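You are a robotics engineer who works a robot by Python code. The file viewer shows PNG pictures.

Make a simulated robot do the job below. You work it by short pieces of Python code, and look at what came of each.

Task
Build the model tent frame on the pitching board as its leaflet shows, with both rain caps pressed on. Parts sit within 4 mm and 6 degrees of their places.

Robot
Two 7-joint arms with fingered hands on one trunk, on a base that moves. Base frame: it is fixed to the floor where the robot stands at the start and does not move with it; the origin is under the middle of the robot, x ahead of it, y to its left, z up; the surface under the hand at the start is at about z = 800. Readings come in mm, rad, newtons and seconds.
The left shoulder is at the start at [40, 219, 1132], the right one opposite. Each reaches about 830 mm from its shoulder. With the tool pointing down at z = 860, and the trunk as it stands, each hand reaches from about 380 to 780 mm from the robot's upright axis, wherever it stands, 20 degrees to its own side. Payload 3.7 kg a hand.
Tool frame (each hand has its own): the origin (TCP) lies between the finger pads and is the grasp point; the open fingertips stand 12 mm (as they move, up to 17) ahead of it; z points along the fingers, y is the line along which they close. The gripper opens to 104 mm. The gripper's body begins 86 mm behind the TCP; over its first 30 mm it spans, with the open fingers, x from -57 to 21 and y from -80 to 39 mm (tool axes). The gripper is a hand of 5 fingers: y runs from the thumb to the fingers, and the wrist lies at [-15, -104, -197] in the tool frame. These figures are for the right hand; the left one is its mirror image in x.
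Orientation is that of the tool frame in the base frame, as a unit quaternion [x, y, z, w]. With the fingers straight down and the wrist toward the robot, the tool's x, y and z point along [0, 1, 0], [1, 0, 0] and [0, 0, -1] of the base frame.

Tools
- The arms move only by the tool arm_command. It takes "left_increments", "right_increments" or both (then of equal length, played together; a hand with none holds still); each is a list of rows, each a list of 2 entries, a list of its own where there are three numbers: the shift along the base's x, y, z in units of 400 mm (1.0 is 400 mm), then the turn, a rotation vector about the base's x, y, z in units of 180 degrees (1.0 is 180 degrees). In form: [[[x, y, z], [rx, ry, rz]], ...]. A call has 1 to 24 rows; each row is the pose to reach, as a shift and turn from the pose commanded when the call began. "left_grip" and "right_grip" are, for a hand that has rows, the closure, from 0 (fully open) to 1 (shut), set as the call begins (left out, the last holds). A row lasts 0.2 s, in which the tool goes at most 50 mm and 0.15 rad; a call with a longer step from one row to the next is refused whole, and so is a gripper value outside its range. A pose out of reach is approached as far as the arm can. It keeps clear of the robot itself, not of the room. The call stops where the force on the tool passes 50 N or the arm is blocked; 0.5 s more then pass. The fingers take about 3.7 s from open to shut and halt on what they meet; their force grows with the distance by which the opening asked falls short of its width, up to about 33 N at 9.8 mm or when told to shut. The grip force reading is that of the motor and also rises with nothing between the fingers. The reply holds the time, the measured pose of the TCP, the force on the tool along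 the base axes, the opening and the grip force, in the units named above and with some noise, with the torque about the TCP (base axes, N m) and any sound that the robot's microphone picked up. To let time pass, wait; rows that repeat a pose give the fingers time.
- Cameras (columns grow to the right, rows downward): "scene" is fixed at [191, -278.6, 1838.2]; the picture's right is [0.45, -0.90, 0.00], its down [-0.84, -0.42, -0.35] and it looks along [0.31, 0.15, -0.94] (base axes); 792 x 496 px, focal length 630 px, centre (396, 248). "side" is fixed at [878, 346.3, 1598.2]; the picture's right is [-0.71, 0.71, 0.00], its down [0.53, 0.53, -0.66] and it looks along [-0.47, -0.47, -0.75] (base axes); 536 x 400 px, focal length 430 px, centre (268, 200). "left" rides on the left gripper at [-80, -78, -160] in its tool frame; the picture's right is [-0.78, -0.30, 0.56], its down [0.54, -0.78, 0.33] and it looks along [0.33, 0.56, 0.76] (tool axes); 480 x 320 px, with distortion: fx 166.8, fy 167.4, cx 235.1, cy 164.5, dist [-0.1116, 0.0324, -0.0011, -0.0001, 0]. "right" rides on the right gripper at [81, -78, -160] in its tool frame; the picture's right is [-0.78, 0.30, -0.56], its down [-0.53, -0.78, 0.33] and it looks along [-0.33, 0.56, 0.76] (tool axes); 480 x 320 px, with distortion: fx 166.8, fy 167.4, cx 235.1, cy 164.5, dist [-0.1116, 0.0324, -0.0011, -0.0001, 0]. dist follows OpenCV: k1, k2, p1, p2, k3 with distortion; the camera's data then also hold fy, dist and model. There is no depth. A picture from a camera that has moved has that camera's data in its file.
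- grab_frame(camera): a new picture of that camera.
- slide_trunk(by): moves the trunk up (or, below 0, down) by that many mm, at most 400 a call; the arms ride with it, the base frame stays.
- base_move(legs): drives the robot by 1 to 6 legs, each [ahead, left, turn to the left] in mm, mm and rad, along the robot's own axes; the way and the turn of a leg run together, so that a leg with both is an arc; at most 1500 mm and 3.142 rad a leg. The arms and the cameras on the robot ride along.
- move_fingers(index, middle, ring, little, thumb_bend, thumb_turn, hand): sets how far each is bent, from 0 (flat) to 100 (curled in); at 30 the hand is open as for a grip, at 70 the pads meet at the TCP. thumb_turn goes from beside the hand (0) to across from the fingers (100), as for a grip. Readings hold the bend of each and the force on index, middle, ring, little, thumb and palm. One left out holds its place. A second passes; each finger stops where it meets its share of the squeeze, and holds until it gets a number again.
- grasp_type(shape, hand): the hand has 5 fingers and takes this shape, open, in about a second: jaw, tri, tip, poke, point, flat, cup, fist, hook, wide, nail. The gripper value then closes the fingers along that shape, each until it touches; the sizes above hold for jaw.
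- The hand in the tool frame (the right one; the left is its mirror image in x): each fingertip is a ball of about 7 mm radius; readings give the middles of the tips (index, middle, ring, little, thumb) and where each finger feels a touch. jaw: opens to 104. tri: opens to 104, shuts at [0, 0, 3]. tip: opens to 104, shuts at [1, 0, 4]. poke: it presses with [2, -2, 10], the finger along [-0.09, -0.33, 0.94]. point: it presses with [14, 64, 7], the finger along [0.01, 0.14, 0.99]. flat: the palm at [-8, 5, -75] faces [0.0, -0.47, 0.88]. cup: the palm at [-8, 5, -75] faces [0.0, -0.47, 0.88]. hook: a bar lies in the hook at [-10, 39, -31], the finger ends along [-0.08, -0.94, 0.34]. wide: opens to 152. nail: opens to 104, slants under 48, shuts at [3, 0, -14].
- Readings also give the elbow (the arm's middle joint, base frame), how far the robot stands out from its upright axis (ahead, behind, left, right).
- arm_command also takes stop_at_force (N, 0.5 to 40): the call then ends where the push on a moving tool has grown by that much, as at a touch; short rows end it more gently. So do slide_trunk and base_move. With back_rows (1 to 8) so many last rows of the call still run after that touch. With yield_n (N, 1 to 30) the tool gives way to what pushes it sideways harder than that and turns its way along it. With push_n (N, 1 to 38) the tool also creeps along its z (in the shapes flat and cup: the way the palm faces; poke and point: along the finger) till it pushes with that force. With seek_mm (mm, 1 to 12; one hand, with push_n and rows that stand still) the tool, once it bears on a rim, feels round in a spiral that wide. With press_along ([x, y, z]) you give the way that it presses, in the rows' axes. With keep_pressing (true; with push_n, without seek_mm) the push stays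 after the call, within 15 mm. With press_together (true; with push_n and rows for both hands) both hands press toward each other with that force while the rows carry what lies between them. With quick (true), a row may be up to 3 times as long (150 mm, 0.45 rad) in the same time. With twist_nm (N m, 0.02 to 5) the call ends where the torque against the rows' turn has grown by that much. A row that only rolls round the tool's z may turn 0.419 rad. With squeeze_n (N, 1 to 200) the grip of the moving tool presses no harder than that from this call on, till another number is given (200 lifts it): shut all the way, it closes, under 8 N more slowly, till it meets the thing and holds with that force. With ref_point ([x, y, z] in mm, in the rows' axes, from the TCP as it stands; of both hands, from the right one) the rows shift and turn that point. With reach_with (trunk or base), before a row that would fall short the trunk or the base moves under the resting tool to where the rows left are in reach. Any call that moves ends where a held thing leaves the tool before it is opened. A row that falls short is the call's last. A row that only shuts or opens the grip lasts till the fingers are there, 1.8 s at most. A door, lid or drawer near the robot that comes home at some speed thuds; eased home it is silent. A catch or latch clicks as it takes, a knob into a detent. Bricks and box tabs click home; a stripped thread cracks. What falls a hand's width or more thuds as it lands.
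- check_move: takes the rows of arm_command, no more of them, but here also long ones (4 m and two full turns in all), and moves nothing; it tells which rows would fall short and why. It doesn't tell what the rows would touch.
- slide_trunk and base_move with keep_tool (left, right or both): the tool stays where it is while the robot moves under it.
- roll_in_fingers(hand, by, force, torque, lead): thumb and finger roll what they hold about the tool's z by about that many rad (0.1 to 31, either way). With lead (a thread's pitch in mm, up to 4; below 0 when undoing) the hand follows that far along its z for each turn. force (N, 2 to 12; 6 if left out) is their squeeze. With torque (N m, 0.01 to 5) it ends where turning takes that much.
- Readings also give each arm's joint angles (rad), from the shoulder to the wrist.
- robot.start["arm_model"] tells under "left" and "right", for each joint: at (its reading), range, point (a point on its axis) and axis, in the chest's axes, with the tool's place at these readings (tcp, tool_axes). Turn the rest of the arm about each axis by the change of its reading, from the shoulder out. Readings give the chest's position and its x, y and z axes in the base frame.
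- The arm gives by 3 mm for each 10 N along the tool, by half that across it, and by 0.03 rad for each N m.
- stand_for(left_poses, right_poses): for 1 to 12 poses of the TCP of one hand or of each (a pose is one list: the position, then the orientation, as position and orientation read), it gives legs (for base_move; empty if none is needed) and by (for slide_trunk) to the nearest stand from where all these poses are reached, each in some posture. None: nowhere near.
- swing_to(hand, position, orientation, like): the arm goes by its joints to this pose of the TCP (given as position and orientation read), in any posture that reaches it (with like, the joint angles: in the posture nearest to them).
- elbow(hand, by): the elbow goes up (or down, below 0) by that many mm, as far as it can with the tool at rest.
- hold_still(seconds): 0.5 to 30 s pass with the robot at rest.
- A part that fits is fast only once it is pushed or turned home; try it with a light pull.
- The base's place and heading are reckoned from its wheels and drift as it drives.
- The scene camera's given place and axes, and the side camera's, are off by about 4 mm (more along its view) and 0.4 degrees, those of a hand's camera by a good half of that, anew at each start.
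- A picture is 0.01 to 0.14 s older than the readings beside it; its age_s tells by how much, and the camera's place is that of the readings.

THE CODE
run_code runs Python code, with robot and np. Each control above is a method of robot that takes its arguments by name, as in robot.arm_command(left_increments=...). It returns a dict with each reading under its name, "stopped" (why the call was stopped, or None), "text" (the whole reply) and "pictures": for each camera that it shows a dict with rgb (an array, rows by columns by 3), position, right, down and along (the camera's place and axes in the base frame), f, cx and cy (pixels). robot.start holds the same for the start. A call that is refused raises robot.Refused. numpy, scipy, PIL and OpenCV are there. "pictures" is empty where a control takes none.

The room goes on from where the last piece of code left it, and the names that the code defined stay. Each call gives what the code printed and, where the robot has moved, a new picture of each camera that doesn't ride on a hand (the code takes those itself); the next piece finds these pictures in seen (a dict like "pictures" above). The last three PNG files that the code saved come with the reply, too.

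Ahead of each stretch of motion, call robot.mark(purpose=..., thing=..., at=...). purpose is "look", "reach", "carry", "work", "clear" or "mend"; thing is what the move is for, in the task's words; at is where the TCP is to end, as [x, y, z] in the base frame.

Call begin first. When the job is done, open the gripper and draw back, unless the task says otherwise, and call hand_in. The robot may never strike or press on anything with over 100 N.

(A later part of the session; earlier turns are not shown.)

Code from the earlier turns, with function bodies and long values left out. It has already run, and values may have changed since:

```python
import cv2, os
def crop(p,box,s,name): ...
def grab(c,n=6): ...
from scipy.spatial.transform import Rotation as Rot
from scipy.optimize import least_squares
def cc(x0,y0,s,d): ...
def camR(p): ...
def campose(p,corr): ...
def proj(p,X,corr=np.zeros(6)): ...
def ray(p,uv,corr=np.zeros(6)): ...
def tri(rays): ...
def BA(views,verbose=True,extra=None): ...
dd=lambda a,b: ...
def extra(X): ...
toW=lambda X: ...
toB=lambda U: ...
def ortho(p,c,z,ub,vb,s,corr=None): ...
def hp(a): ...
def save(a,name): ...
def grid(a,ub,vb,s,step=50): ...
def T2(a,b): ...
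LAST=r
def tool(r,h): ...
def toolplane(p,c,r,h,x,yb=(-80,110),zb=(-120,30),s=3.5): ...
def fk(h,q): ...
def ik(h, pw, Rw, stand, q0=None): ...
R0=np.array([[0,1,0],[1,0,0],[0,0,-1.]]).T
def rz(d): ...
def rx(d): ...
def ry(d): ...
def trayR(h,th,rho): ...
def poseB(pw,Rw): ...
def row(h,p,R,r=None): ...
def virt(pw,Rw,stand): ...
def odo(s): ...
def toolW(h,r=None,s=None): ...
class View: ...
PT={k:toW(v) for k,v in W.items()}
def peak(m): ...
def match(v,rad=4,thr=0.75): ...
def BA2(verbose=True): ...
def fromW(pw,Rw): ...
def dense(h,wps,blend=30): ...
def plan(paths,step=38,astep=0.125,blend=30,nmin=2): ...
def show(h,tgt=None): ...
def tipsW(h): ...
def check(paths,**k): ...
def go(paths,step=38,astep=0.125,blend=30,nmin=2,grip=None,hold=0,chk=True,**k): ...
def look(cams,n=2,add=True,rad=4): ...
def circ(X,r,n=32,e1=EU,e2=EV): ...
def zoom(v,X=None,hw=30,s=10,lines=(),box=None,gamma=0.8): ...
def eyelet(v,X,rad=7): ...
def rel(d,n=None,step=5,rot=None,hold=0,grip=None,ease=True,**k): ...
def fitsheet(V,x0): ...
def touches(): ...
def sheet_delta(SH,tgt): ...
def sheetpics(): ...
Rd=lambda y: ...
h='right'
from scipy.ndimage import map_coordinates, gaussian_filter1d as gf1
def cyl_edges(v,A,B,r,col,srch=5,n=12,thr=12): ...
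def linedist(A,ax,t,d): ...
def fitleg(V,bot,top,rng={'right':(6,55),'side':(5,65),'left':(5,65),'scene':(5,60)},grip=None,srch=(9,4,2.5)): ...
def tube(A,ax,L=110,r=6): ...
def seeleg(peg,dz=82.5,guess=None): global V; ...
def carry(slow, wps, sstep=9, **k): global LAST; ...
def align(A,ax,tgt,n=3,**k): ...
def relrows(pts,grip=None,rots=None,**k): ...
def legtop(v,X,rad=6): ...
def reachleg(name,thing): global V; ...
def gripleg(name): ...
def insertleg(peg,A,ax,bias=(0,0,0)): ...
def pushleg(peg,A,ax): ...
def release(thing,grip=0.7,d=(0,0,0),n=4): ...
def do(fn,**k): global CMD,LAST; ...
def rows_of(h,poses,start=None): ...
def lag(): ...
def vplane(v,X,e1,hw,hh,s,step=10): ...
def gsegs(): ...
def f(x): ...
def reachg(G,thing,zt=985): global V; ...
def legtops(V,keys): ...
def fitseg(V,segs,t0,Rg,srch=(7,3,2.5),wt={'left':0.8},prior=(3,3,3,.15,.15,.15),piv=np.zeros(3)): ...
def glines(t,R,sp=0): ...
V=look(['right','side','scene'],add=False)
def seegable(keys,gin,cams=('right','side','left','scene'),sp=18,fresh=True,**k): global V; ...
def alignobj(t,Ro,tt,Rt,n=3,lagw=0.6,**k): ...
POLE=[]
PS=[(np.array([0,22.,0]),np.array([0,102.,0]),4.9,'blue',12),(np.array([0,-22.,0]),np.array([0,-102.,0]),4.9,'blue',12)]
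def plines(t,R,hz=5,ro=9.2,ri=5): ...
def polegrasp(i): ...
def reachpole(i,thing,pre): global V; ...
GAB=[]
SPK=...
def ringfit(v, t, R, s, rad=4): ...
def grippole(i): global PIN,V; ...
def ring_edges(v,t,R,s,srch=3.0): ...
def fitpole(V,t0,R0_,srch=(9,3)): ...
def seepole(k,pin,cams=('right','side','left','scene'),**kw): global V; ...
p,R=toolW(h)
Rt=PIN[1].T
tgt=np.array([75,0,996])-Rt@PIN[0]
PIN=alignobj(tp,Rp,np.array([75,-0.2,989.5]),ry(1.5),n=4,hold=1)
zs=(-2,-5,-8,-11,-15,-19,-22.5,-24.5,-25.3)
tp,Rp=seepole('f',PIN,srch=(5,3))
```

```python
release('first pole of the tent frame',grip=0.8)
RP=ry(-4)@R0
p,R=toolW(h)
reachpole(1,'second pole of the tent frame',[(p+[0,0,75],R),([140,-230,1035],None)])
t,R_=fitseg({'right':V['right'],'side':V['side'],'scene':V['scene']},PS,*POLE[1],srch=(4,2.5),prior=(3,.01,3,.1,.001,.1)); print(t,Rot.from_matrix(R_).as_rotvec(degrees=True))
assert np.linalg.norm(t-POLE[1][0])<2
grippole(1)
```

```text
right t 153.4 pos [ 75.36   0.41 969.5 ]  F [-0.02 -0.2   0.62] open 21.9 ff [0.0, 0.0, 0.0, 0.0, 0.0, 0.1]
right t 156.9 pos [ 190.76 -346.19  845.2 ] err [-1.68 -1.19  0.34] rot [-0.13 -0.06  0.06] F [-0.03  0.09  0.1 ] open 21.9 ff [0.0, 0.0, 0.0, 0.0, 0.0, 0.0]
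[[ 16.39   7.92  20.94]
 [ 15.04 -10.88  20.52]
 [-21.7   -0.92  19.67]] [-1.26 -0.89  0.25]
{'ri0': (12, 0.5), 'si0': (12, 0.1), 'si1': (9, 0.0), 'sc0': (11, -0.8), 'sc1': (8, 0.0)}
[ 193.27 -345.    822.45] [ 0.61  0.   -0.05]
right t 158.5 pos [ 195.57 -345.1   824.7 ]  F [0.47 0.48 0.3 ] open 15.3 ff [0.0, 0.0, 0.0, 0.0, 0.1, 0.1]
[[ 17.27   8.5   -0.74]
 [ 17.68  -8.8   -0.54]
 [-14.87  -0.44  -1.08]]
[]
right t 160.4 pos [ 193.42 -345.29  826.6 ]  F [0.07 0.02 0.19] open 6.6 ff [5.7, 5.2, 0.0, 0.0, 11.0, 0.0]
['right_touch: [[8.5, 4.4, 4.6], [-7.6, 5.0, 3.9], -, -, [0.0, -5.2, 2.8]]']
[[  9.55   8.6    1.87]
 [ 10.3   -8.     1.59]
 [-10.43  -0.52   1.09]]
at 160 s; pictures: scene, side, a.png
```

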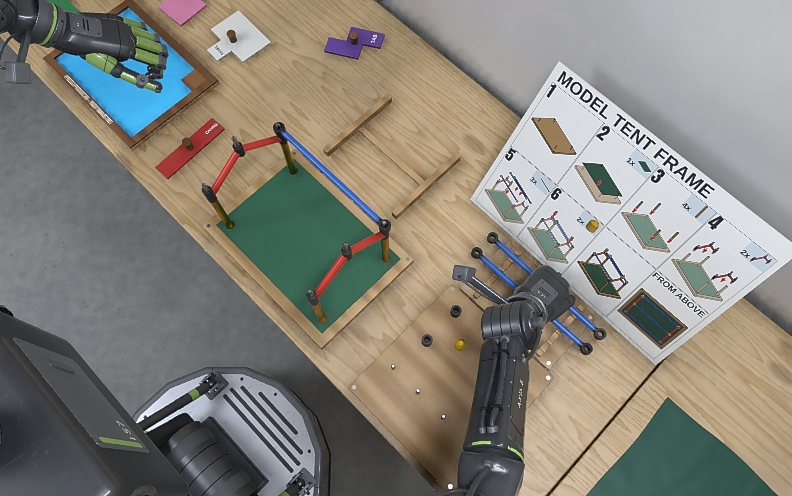

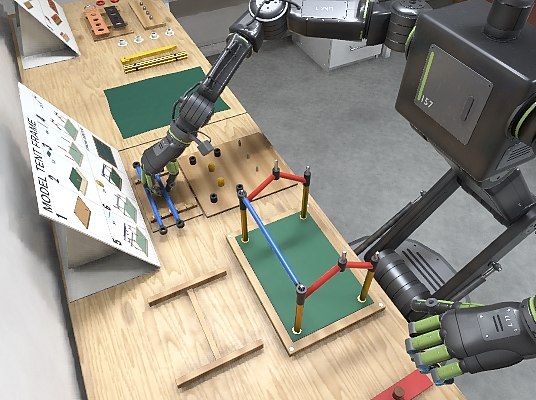

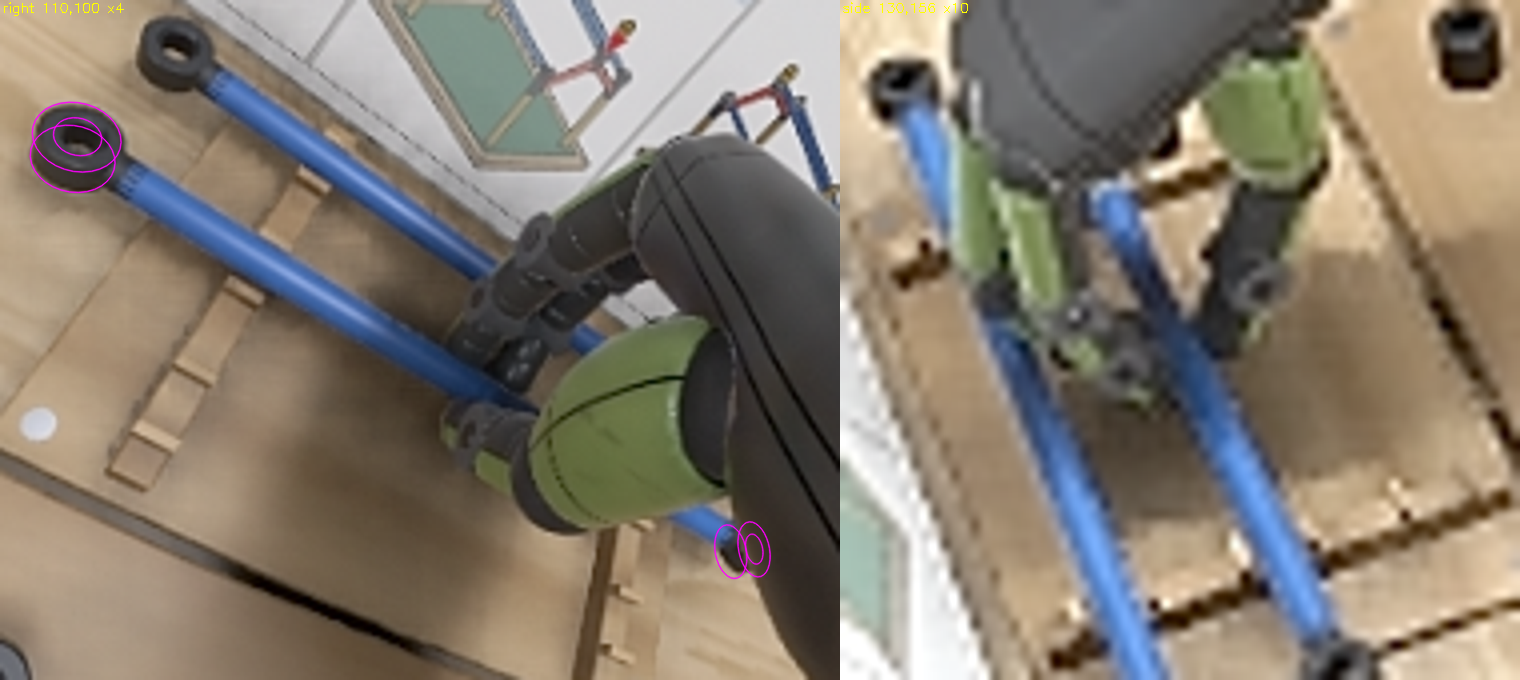

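```python
V=look(['right','side','scene'],add=False)
t,R_=fitpole(V,*POLE[1],srch=(4,2.5)); print(t,Rot.from_matrix(R_).as_rotvec(degrees=True))
p,R=toolW(h); PIN=(R.T@(t-p),R.T@R_)
robot.mark(purpose='carry',thing='second pole of the tent frame',at=toB([-75,0,970]).tolist())
Rt=PIN[1].T; tgt=np.array([-75,0,995])-Rt@PIN[0]
carry(18,[([175,-345,900],R),([60,-310,1065],Rt),(np.r_[tgt[:2],1060],Rt),(tgt,Rt)],sstep=7,step=40,blend=38)
touches()
tp,Rp=seepole('n',PIN)
```

```text
{'ri0': (12, 0.2), 'ri1': (2, -0.1), 'si0': (12, 0.1), 'si1': (6, 0.0), 'sc0': (11, -0.3), 'sc1': (8, -0.0)}
{('right', 1): 20, ('side', 1): 20, ('scene', 1): 20, ('scene', -1): 20}
[ 194.11 -345.47  822.28] [0.02 5.73 0.64]
right t 165.1 pos [-76.58  -0.39 997.2 ] err [-0.47 -0.58 -2.03] rot [-0.22  0.42 -0.15] F [-0.41 -0.03 -0.9 ] open 5.9 ff [5.7, 5.6, 0.0, 0.0, 11.5, 0.1]
['right_touch: [[7.8, 3.9, 4.9], [-7.8, 4.0, 3.8], -, -, [0.1, -6.1, 3.3]]']
{'ri0': (12, 0.3), 'ri1': (3, -0.4), 'si0': (12, 0.1), 'si1': (6, -0.2), 'le0': (10, -1.6), 'sc0': (4, -0.4), 'sc1': (11, 0.2)}
{('right', 1): 19, ('side', -1): 18, ('left', 1): 14, ('scene', 1): 21}
pole [-76.66   1.1  995.33] [-0.35  4.44 -1.99] lag [-0.35 -0.43 -1.52]
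l ring bottom - spike [2.11 0.49 9.72]
r ring bottom - spike [-6.12  1.49 11.66]
at 165 s; pictures: scene, side, a.png
```

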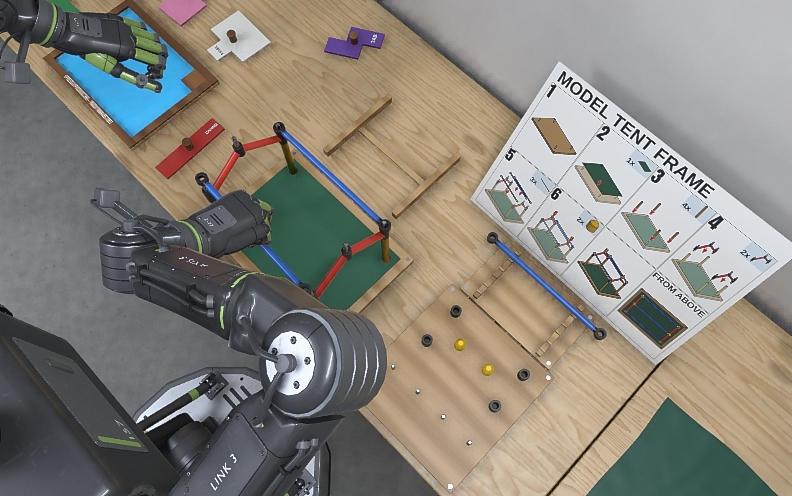

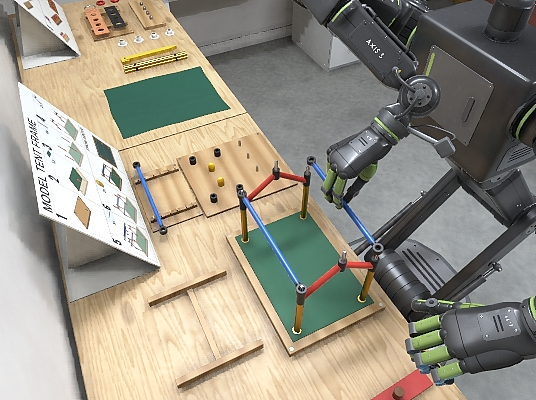

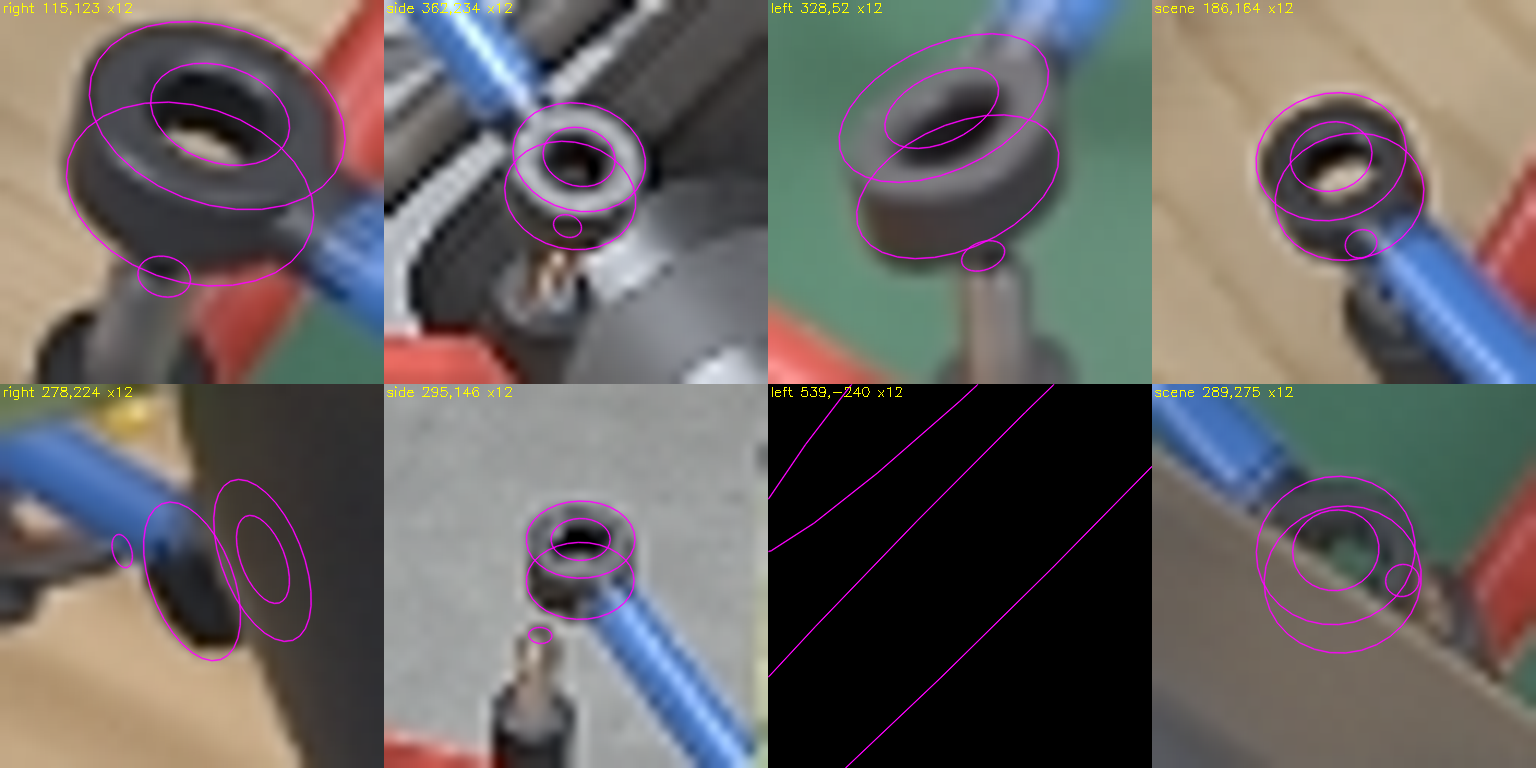

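```python
def lowerpole(k,tp,Rp,zseat):
    c=(SPK[k,'l']+SPK[k,'r'])/2; e=c-(tp+Rp@[0,0,-3])+0.5*lag(); rv=-Rot.from_matrix(Rp).as_rotvec(degrees=True)*[.6,.5,.9]
    assert np.linalg.norm(e[:2])<3.5 and abs(rv[2])<1.5
    z0=c[2]+5-tp[2]; zt=zseat-tp[2]
    zs=[min(-.5,z0+4),z0+1.5,z0-1.5,z0-5]+list(np.linspace(z0-5,zt+3,4)[1:])+[zt+1,zt]
    return relrows([[e[0],e[1],z] for z in zs],rots=[rv]*len(zs),stop_at_force=3)
PIN=alignobj(tp,Rp,np.array([-75,0.1,991]),ry(1),n=3,hold=1)
tp,Rp=seepole('n',PIN,cams=('right','side','scene'),srch=(5,3)); os.replace('a.png','b.png')
lowerpole('n',tp,Rp,966.8)
tp,Rp=seepole('n',PIN,cams=('right','side','scene'),srch=(5,3))
```

```text
right t 165.9 pos [-74.56  -1.71 993.5 ]  F [ 0.29 -0.85  0.3 ] open 5.9 ff [5.7, 5.6, 0.1, 0.1, 11.4, 0.1]
{'ri0': (12, 0.1), 'ri1': (3, -0.1), 'si0': (12, 0.1), 'si1': (7, 0.0), 'sc0': (5, -0.2), 'sc1': (10, 0.0)}
{('right', 1): 18, ('side', 1): 8, ('side', -1): 19, ('scene', 1): 21, ('scene', -1): 10}
pole [-75.14  -1.45 990.74] [ 0.35 -2.22 -0.18] lag [ 0.21 -0.36  0.02]
l ring bottom - spike [ 0.44 -1.94  6.75]
r ring bottom - spike [-0.24 -1.07  5.43]
right t 168.1 pos [-75.83   0.81 970.3 ]  F [ 0.38 -0.51  1.5 ] open 5.9 ff [5.9, 6.2, 0.0, 0.0, 11.6, 0.1]
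{'ri0': (12, 0.1), 'ri1': (2, -0.4), 'si0': (12, 0.1), 'si1': (7, -0.1), 'sc0': (5, -0.4), 'sc1': (10, 0.1)}
{('right', 1): 15, ('side', -1): 16, ('scene', 1): 20}
pole [-75.43  -0.12 967.87] [ 0.19 -0.68  0.46] lag [-0.86  0.62  0.57]
l ring bottom - spike [ -1.3   -0.62 -16.47]
r ring bottom - spike [  0.66   0.25 -17.11]
at 168 s; pictures: scene, side, b.png, a.png
```

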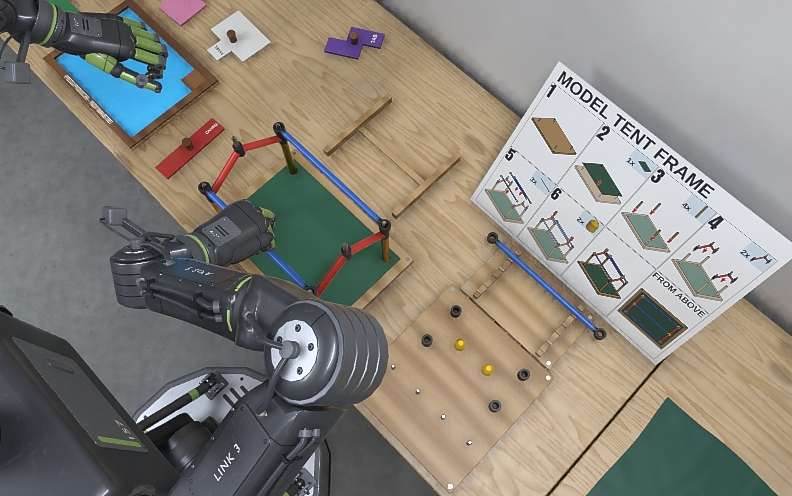

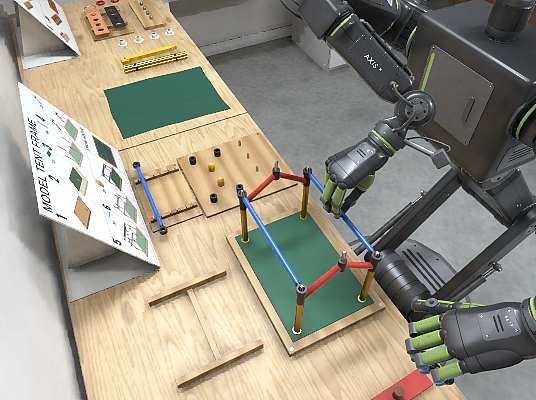

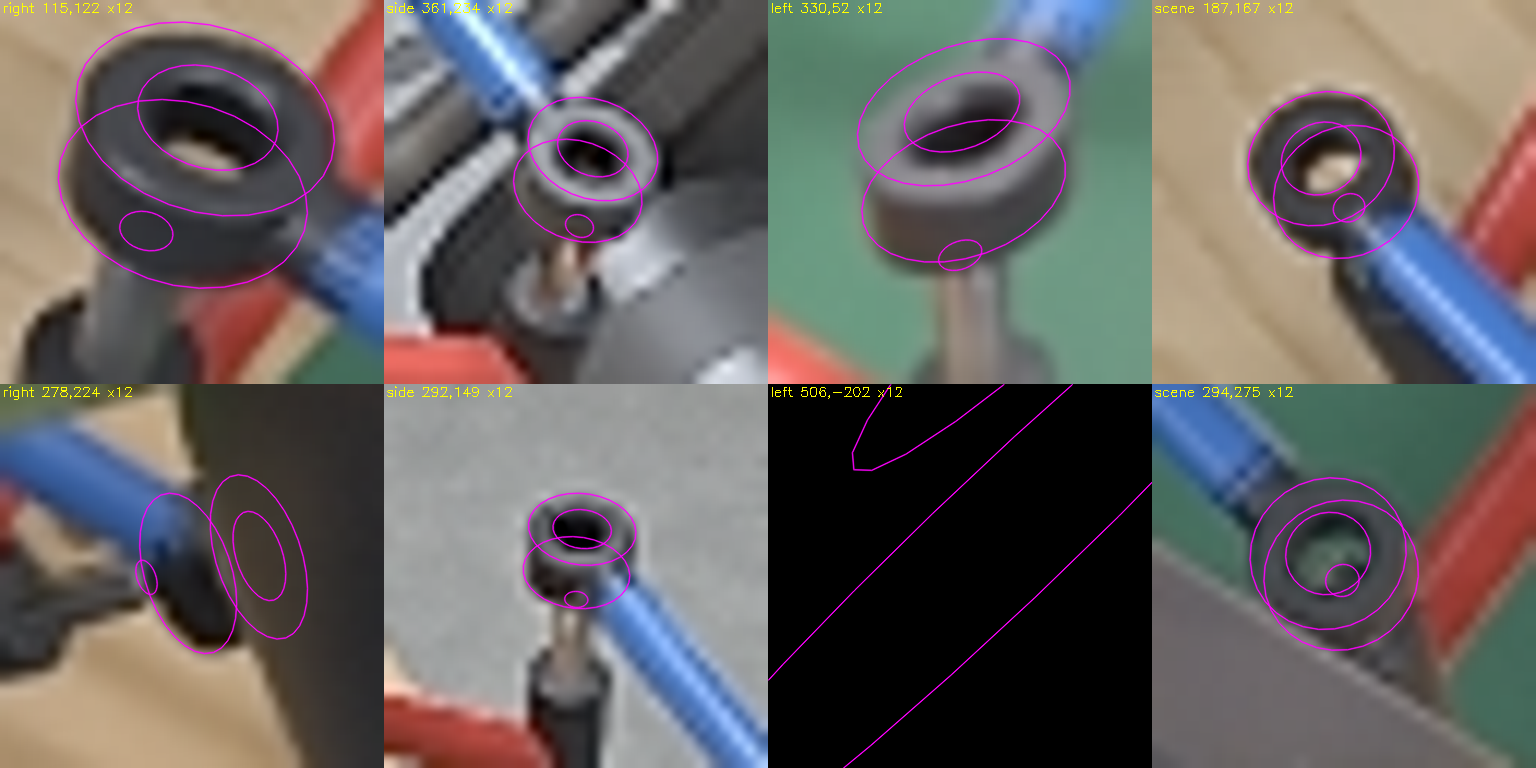

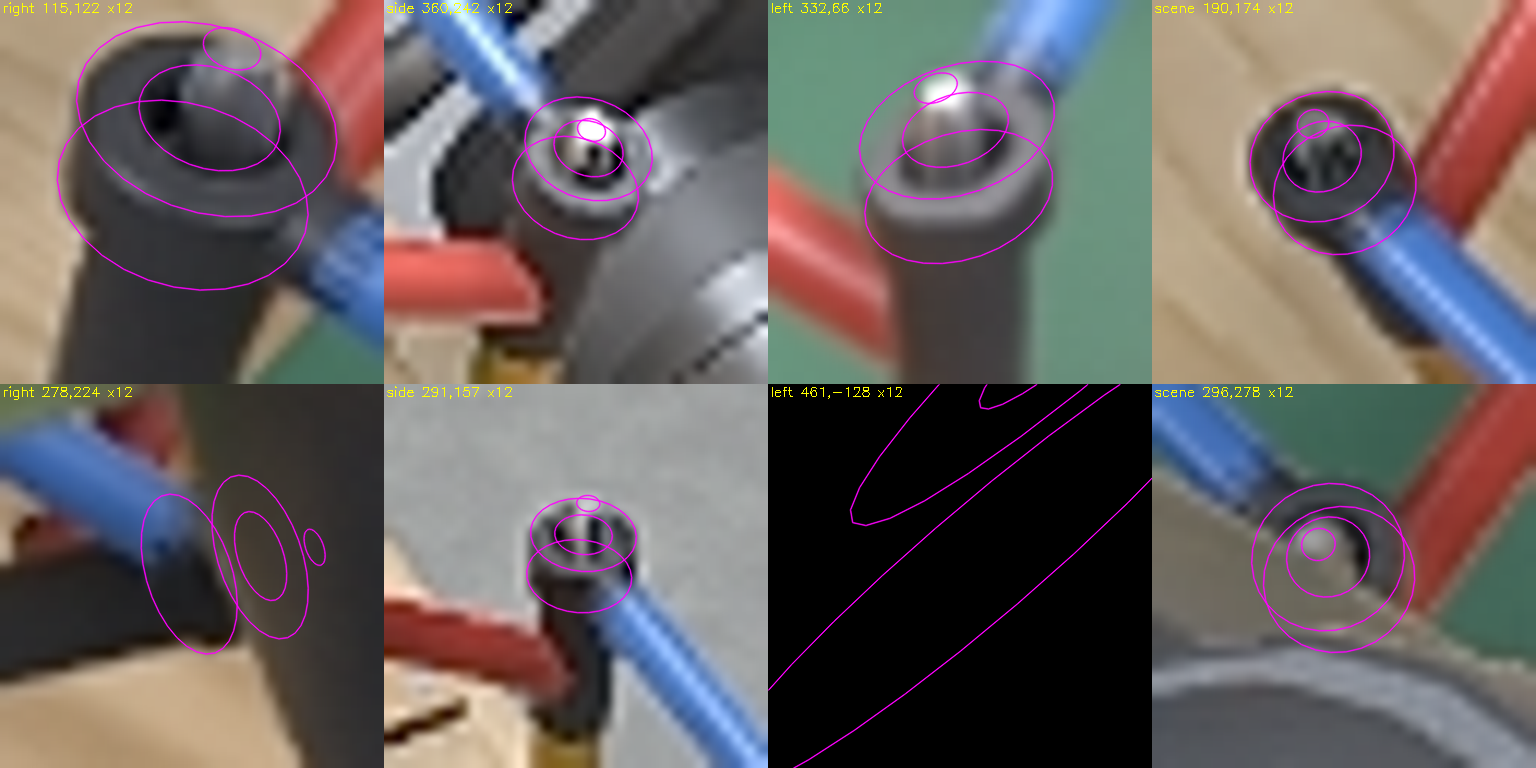

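```python
LP=np.array([PT[k] for k in PT if k.startswith('lf')]); co=np.linalg.lstsq(np.c_[LP[:,1:],np.ones(len(LP))],LP[:,0],rcond=None)[0]
print([(z,(co@[-355,z,1]).round(1)) for z in(806,830,860,900)])
release('second pole of the tent frame',grip=0.82)
RP=ry(-10)@R0
p,R=toolW(h)
reachpole(2,'ridge pole of the tent frame',[(np.r_[p[:2],1075],R),([50,-170,1070],None)])
t,R_=fitseg({'right':V['right'],'side':V['side'],'scene':V['scene']},PS,*POLE[2],srch=(4,2.5),prior=(3,.01,3,.1,.001,.1)); print(t,Rot.from_matrix(R_).as_rotvec(degrees=True))
def regable():
    global GAB,SPK
    GAB=[]
    for v_,cams in((120,('side','scene')),(-120,('side','scene'))):
        t1,R1=fitseg({c:V[c] for c in cams},gsegs(),np.array([0,v_,928.8]),rz(90),prior=(3,3,.3,.05,.01,.05),srch=(5,2.5)); print(t1,Rot.from_matrix(R1@rz(-90)).as_rotvec(degrees=True)); GAB.append((t1,R1))
    SPK={(k,s):GAB[j][0]+GAB[j][1]@x for j,s in enumerate('lr') for k,x in(('n',[0,75,50.5]),('m',[0,0,100.7]),('f',[0,-75,50.5]))}
    print(SPK['m','l'],SPK['m','r'])
    save(np.vstack([np.hstack([zoom(V[c],X,10,12,[circ(X,2)]) for X in SPK.values()]) for c in('side','scene')]),'b.png')
regable()
```

```text
[(806, np.float64(268.4)), (830, np.float64(281.8)), (860, np.float64(298.5)), (900, np.float64(320.7))]
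right t 169.3 pos [-74.63   1.01 971.6 ]  F [-0.06 -0.    0.72] open 19.3 ff [0.0, 0.0, 0.1, 0.0, 0.1, 0.0]
right t 173.4 pos [ 232.22 -346.19  844.1 ] err [ 1.34 -1.19 -0.82] rot [ 0.08  0.06 -0.  ] F [-0.28 -0.41  0.5 ] open 19.3 ff [0.0, 0.0, 0.1, 0.1, 0.0, 0.1]
[[ 17.67   6.37  21.2 ]
 [ 17.53  -9.13  20.67]
 [-16.14  -1.14  16.8 ]] [ 1.01 -0.89 -0.62]
{'ri0': (12, 0.1), 'ri1': (1, 0.1), 'si0': (12, -0.0), 'si1': (9, 0.0), 'sc0': (11, -0.2), 'sc1': (7, -0.1)}
[ 232.03 -345.    821.64] [ 0.22  0.   -0.47]
{'si0': (10, 0.0), 'si1': (2, 0.5), 'si2': (10, 0.0), 'si3': (4, -0.1), 'sc0': (10, 0.1), 'sc1': (2, 0.2), 'sc2': (10, 0.0)}
[ -0.45 119.77 928.9 ] [-0.18  0.33 -0.28]
{'si0': (10, -0.0), 'si1': (4, -0.7), 'si2': (10, -0.0), 'si3': (2, 0.3), 'sc0': (10, 0.1), 'sc1': (4, -0.3), 'sc2': (10, 0.0), 'sc3': (3, -0.1)}
[  -0.21 -120.24  928.85] [-0.43  0.21  0.08]
[   0.12  120.09 1029.6 ] [   0.17 -119.5  1029.54]
at 173 s; pictures: scene, side, a.png, b.png
```

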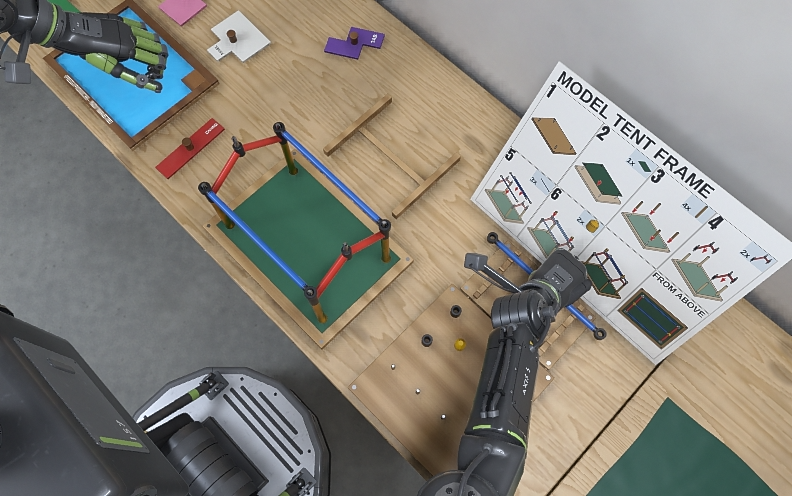

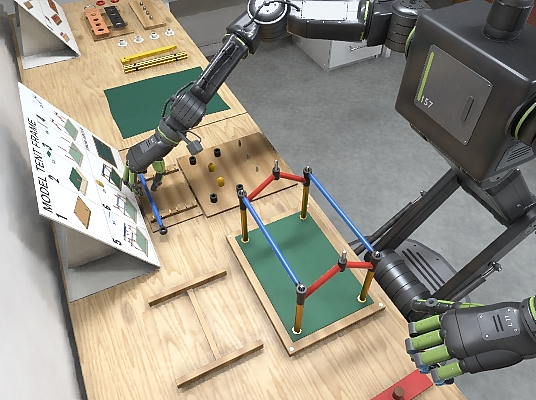

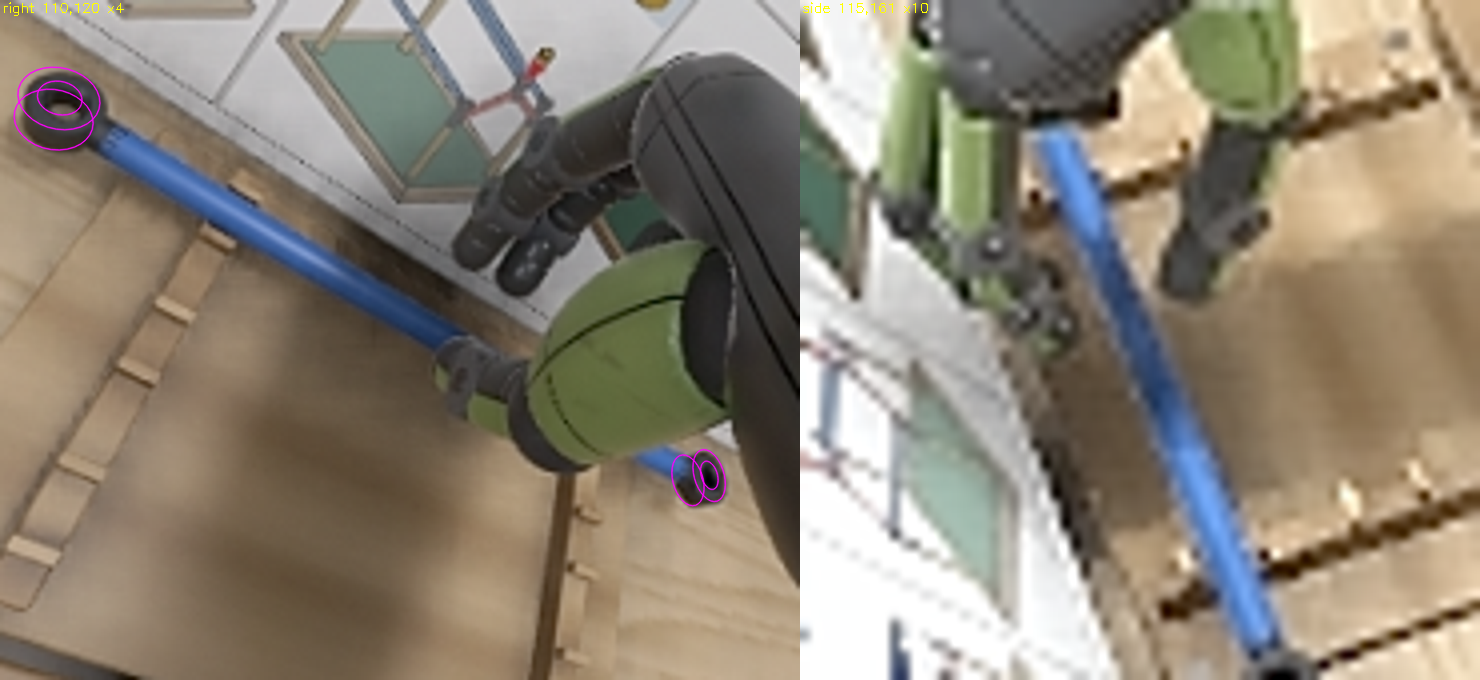

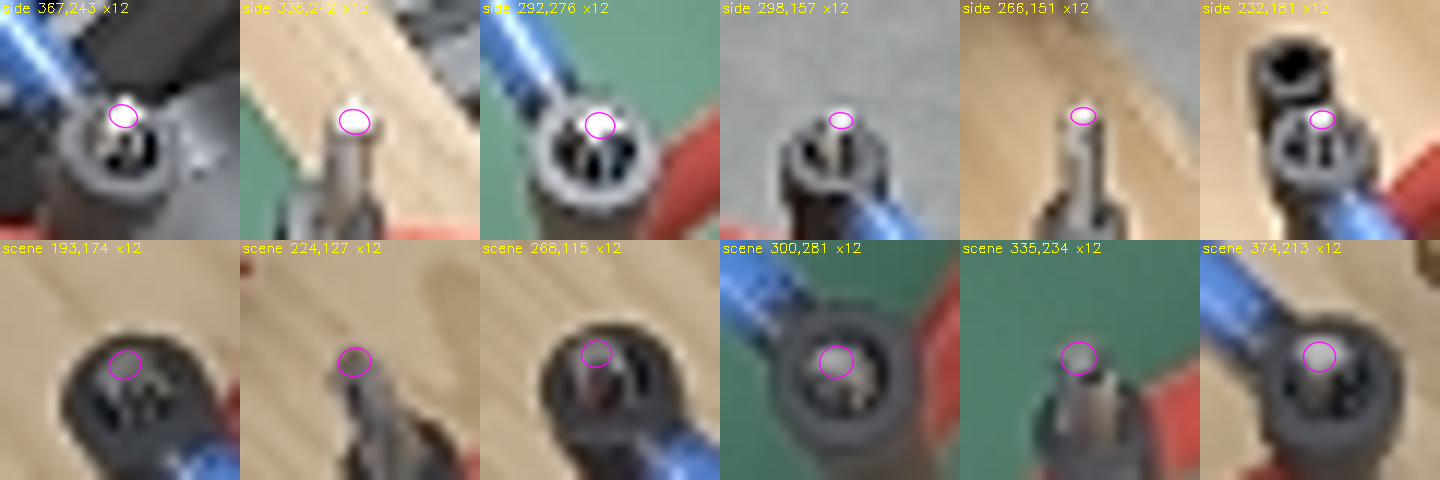

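```python
g,Rt=polegrasp(2); p,R=toolW(h); d=g-p+0.5*lag()+[-0.9,0,0.4]
ok=relrows([d*f for f in(.15,.4,.65,.88,1)],stop_at_force=3)
print(tipsW(h)[[0,1,4]]-POLE[2][0]); touches()
p,R=toolW(h); d=(g-p+[-0.4,0,0.4])*0.6; assert ok and np.linalg.norm(d)<3
rel({h:d},n=1,hold=7,grip=1.0,squeeze_n=12); touches(); print(tipsW(h)[[0,1,4]]-POLE[2][0])
V=look(['right','side','scene'],add=False)
t,R_=fitpole(V,*POLE[2],srch=(4,2.5)); print(t,Rot.from_matrix(R_).as_rotvec(degrees=True))
p,R=toolW(h); PIN=(R.T@(t-p),R.T@R_)
save(np.hstack([zoom(V['right'],box=(110,100,320,270),s=4,lines=plines(t,R_,hz=4)),zoom(V['side'],g,34,10)]),'a.png')
```

```text
right t 174.7 pos [ 232.22 -345.24  827.  ]  F [0.35 0.22 0.6 ] open 19.3 ff [0.1, 0.0, 0.0, 0.0, 0.1, 0.1]
[[ 17.67   7.32   4.14]
 [ 17.53  -8.18   3.57]
 [-16.14  -0.19  -0.32]]
[]
right t 176.5 pos [ 230.67 -344.08  824.9 ]  F [-0.08  0.14  0.56] open 6.1 ff [7.0, 4.8, 0.1, 0.0, 11.8, 0.0]
['right_touch: [[9.2, 4.9, 4.4], [-8.0, 5.6, 3.3], -, -, [0.3, -5.8, 2.9]]']
[[  8.39   9.65   0.95]
 [  9.6   -7.27   2.48]
 [-11.42   0.62  -1.71]]
{'ri0': (12, 0.0), 'ri1': (2, 0.1), 'si0': (12, 0.1), 'si1': (6, 0.0), 'sc0': (11, -0.1), 'sc1': (7, -0.0)}
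{('right', 1): 20, ('side', 1): 18, ('scene', 1): 20, ('scene', -1): 20}
[ 231.66 -345.65  822.01] [-0.22  1.67  0.43]
at 177 s; pictures: scene, side, a.png
```

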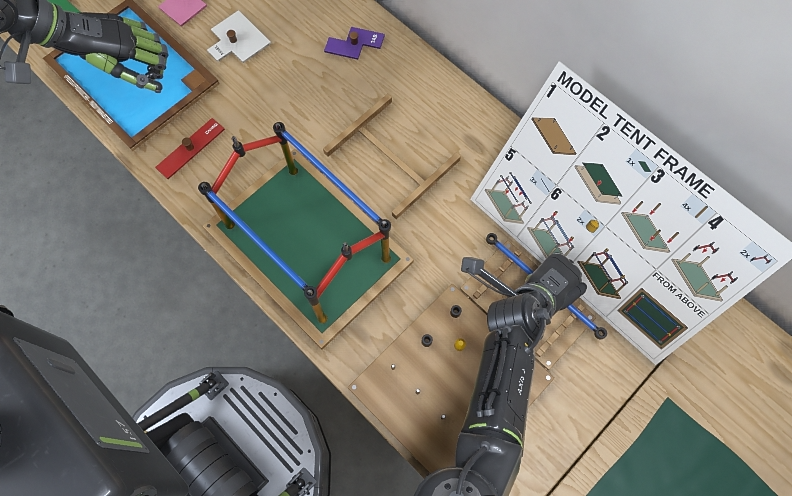

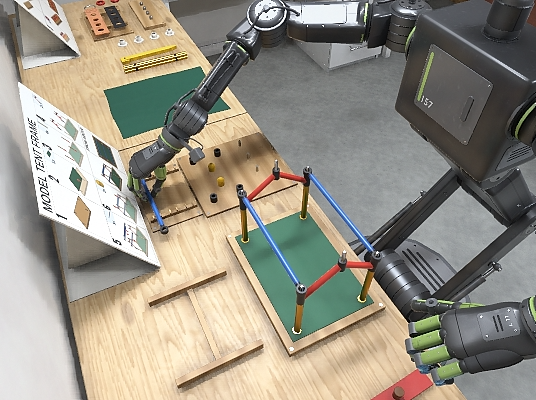

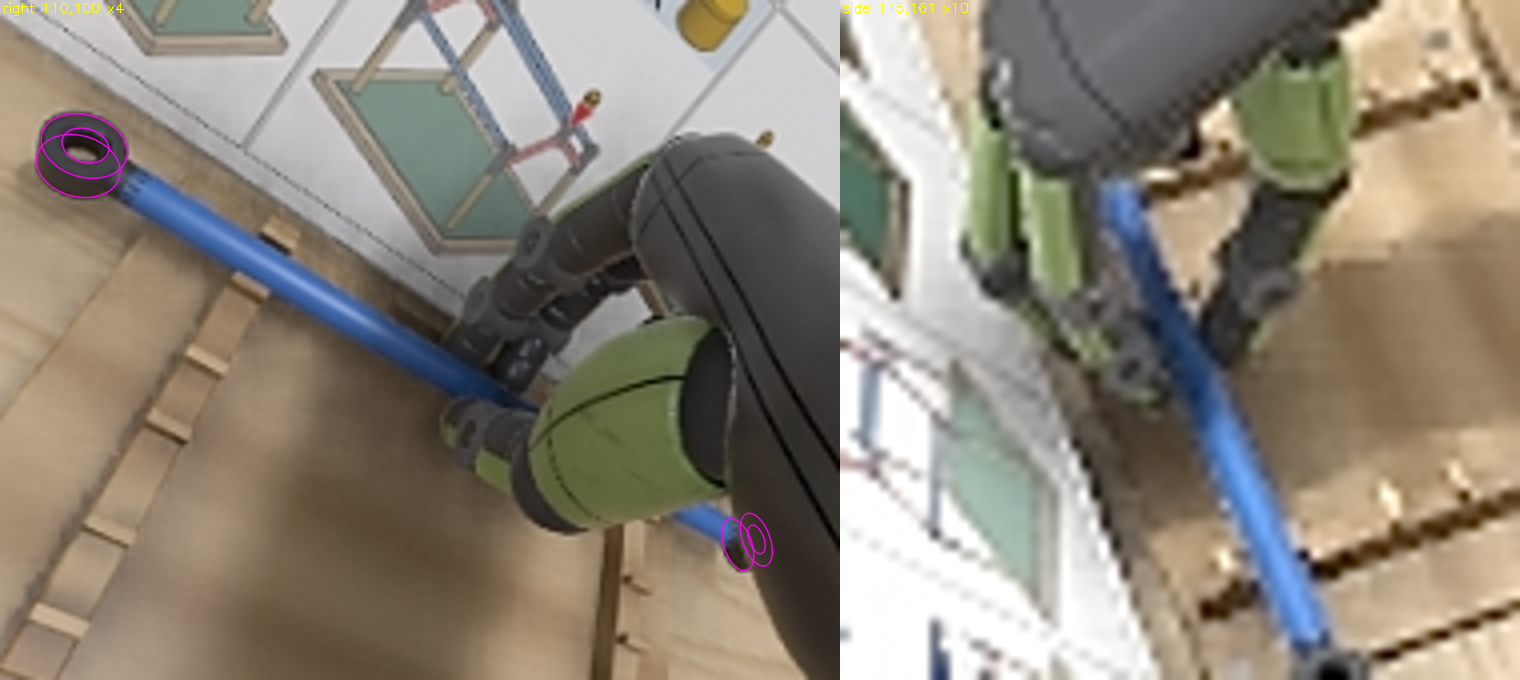

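```python
plines.__defaults__=(4,9.2,5)
robot.mark(purpose='carry',thing='ridge pole of the tent frame',at=toB([0,0,1014]).tolist())
Rt=PIN[1].T; tgt=np.array([0,0,1045])-Rt@PIN[0]
carry(18,[([220,-345,900],R),([130,-310,1075],Rt),(np.r_[tgt[:2],1078],Rt),(tgt,Rt)],sstep=7,step=40,blend=38)
touches()
tp,Rp=seepole('m',PIN,cams=('right','side','scene'))
```

```text
right t 181.0 pos [  -1.39    0.91 1046.3 ] err [-0.33 -0.66 -1.56] rot [0.04 0.23 0.1 ] F [ 1.04 -0.6  -0.4 ] open 6.2 ff [6.5, 5.4, 0.0, 0.0, 11.8, 0.0]
['right_touch: [[7.7, 3.8, 4.6], [-8.1, 5.2, 3.9], -, -, [-0.2, -5.8, 3.7]]']
{'ri0': (12, 0.1), 'ri1': (2, -0.5), 'si0': (12, 0.0), 'si1': (5, -0.1), 'sc0': (4, -0.3), 'sc1': (11, 0.1)}
{('right', 1): 19, ('side', 1): 16, ('side', -1): 21, ('scene', 1): 20, ('scene', -1): 12}
pole [  -1.67    0.59 1042.87] [ 0.3  -1.8   0.84] lag [-0.24 -0.49 -1.17]
l ring bottom - spike [-3.39  0.51  8.88]
r ring bottom - spike [0.08 0.13 7.72]
at 181 s; pictures: scene, side, a.png
```

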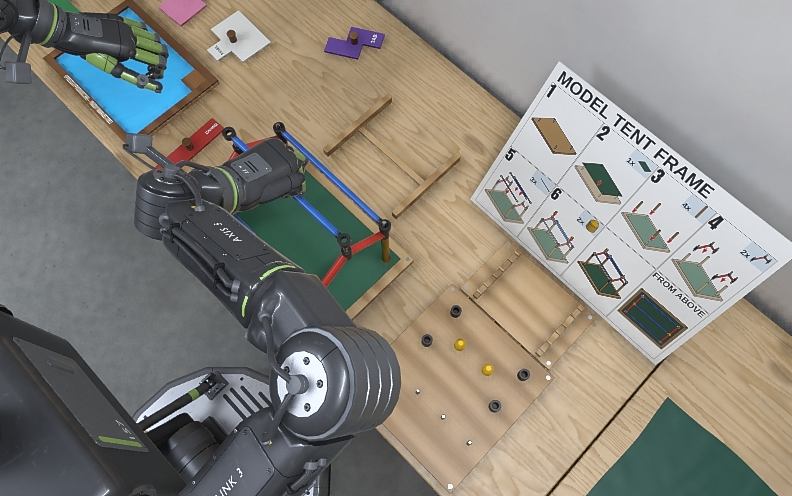

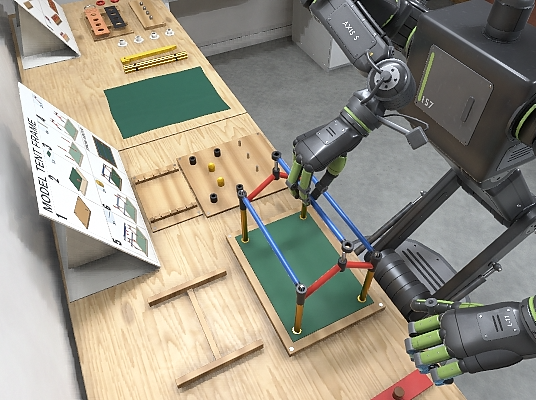

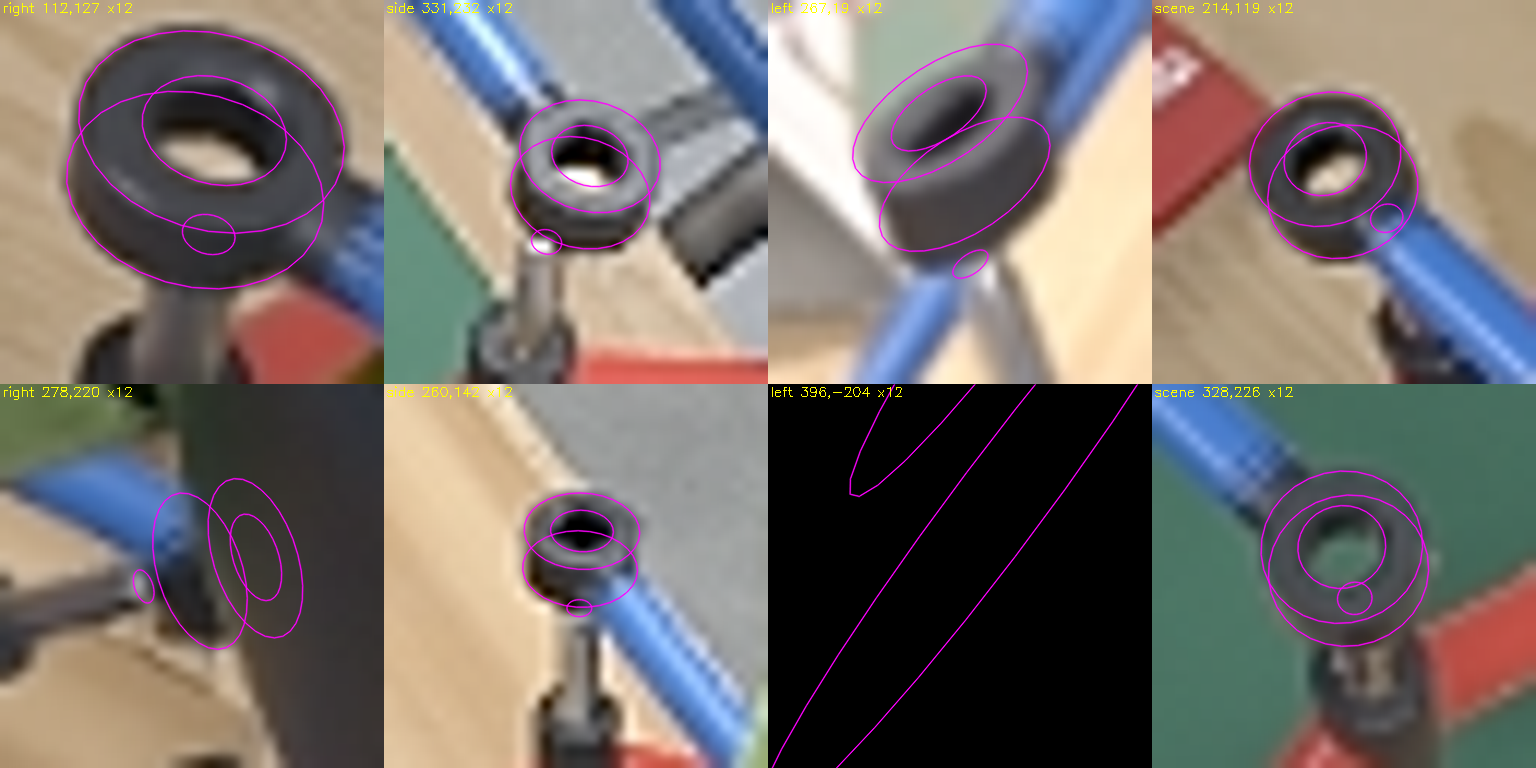

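```python
lowerpole('m',tp,Rp,1009.3)
tp,Rp=seepole('m',PIN,cams=('right','side','scene'),srch=(6,3))
```

```text
right t 183.1 pos [   0.13    1.73 1014.9 ]  F [-0.13  0.38 -0.2 ] open 6.2 ff [6.5, 5.4, 0.0, 0.0, 12.0, 0.0]
{'ri0': (12, 0.1), 'ri1': (2, -0.4), 'si0': (12, 0.1), 'si1': (5, -0.1), 'sc0': (4, -0.4), 'sc1': (11, 0.1)}
{('right', 1): 16, ('side', 1): 14, ('side', -1): 21, ('scene', 1): 21, ('scene', -1): 13}
pole [   0.19   -0.28 1011.89] [ 0.27 -1.93  0.32] lag [-0.24  0.66  0.75]
l ring bottom - spike [ -0.44  -0.36 -22.15]
r ring bottom - spike [  0.85  -0.76 -23.2 ]
at 183 s; pictures: scene, side, a.png
```

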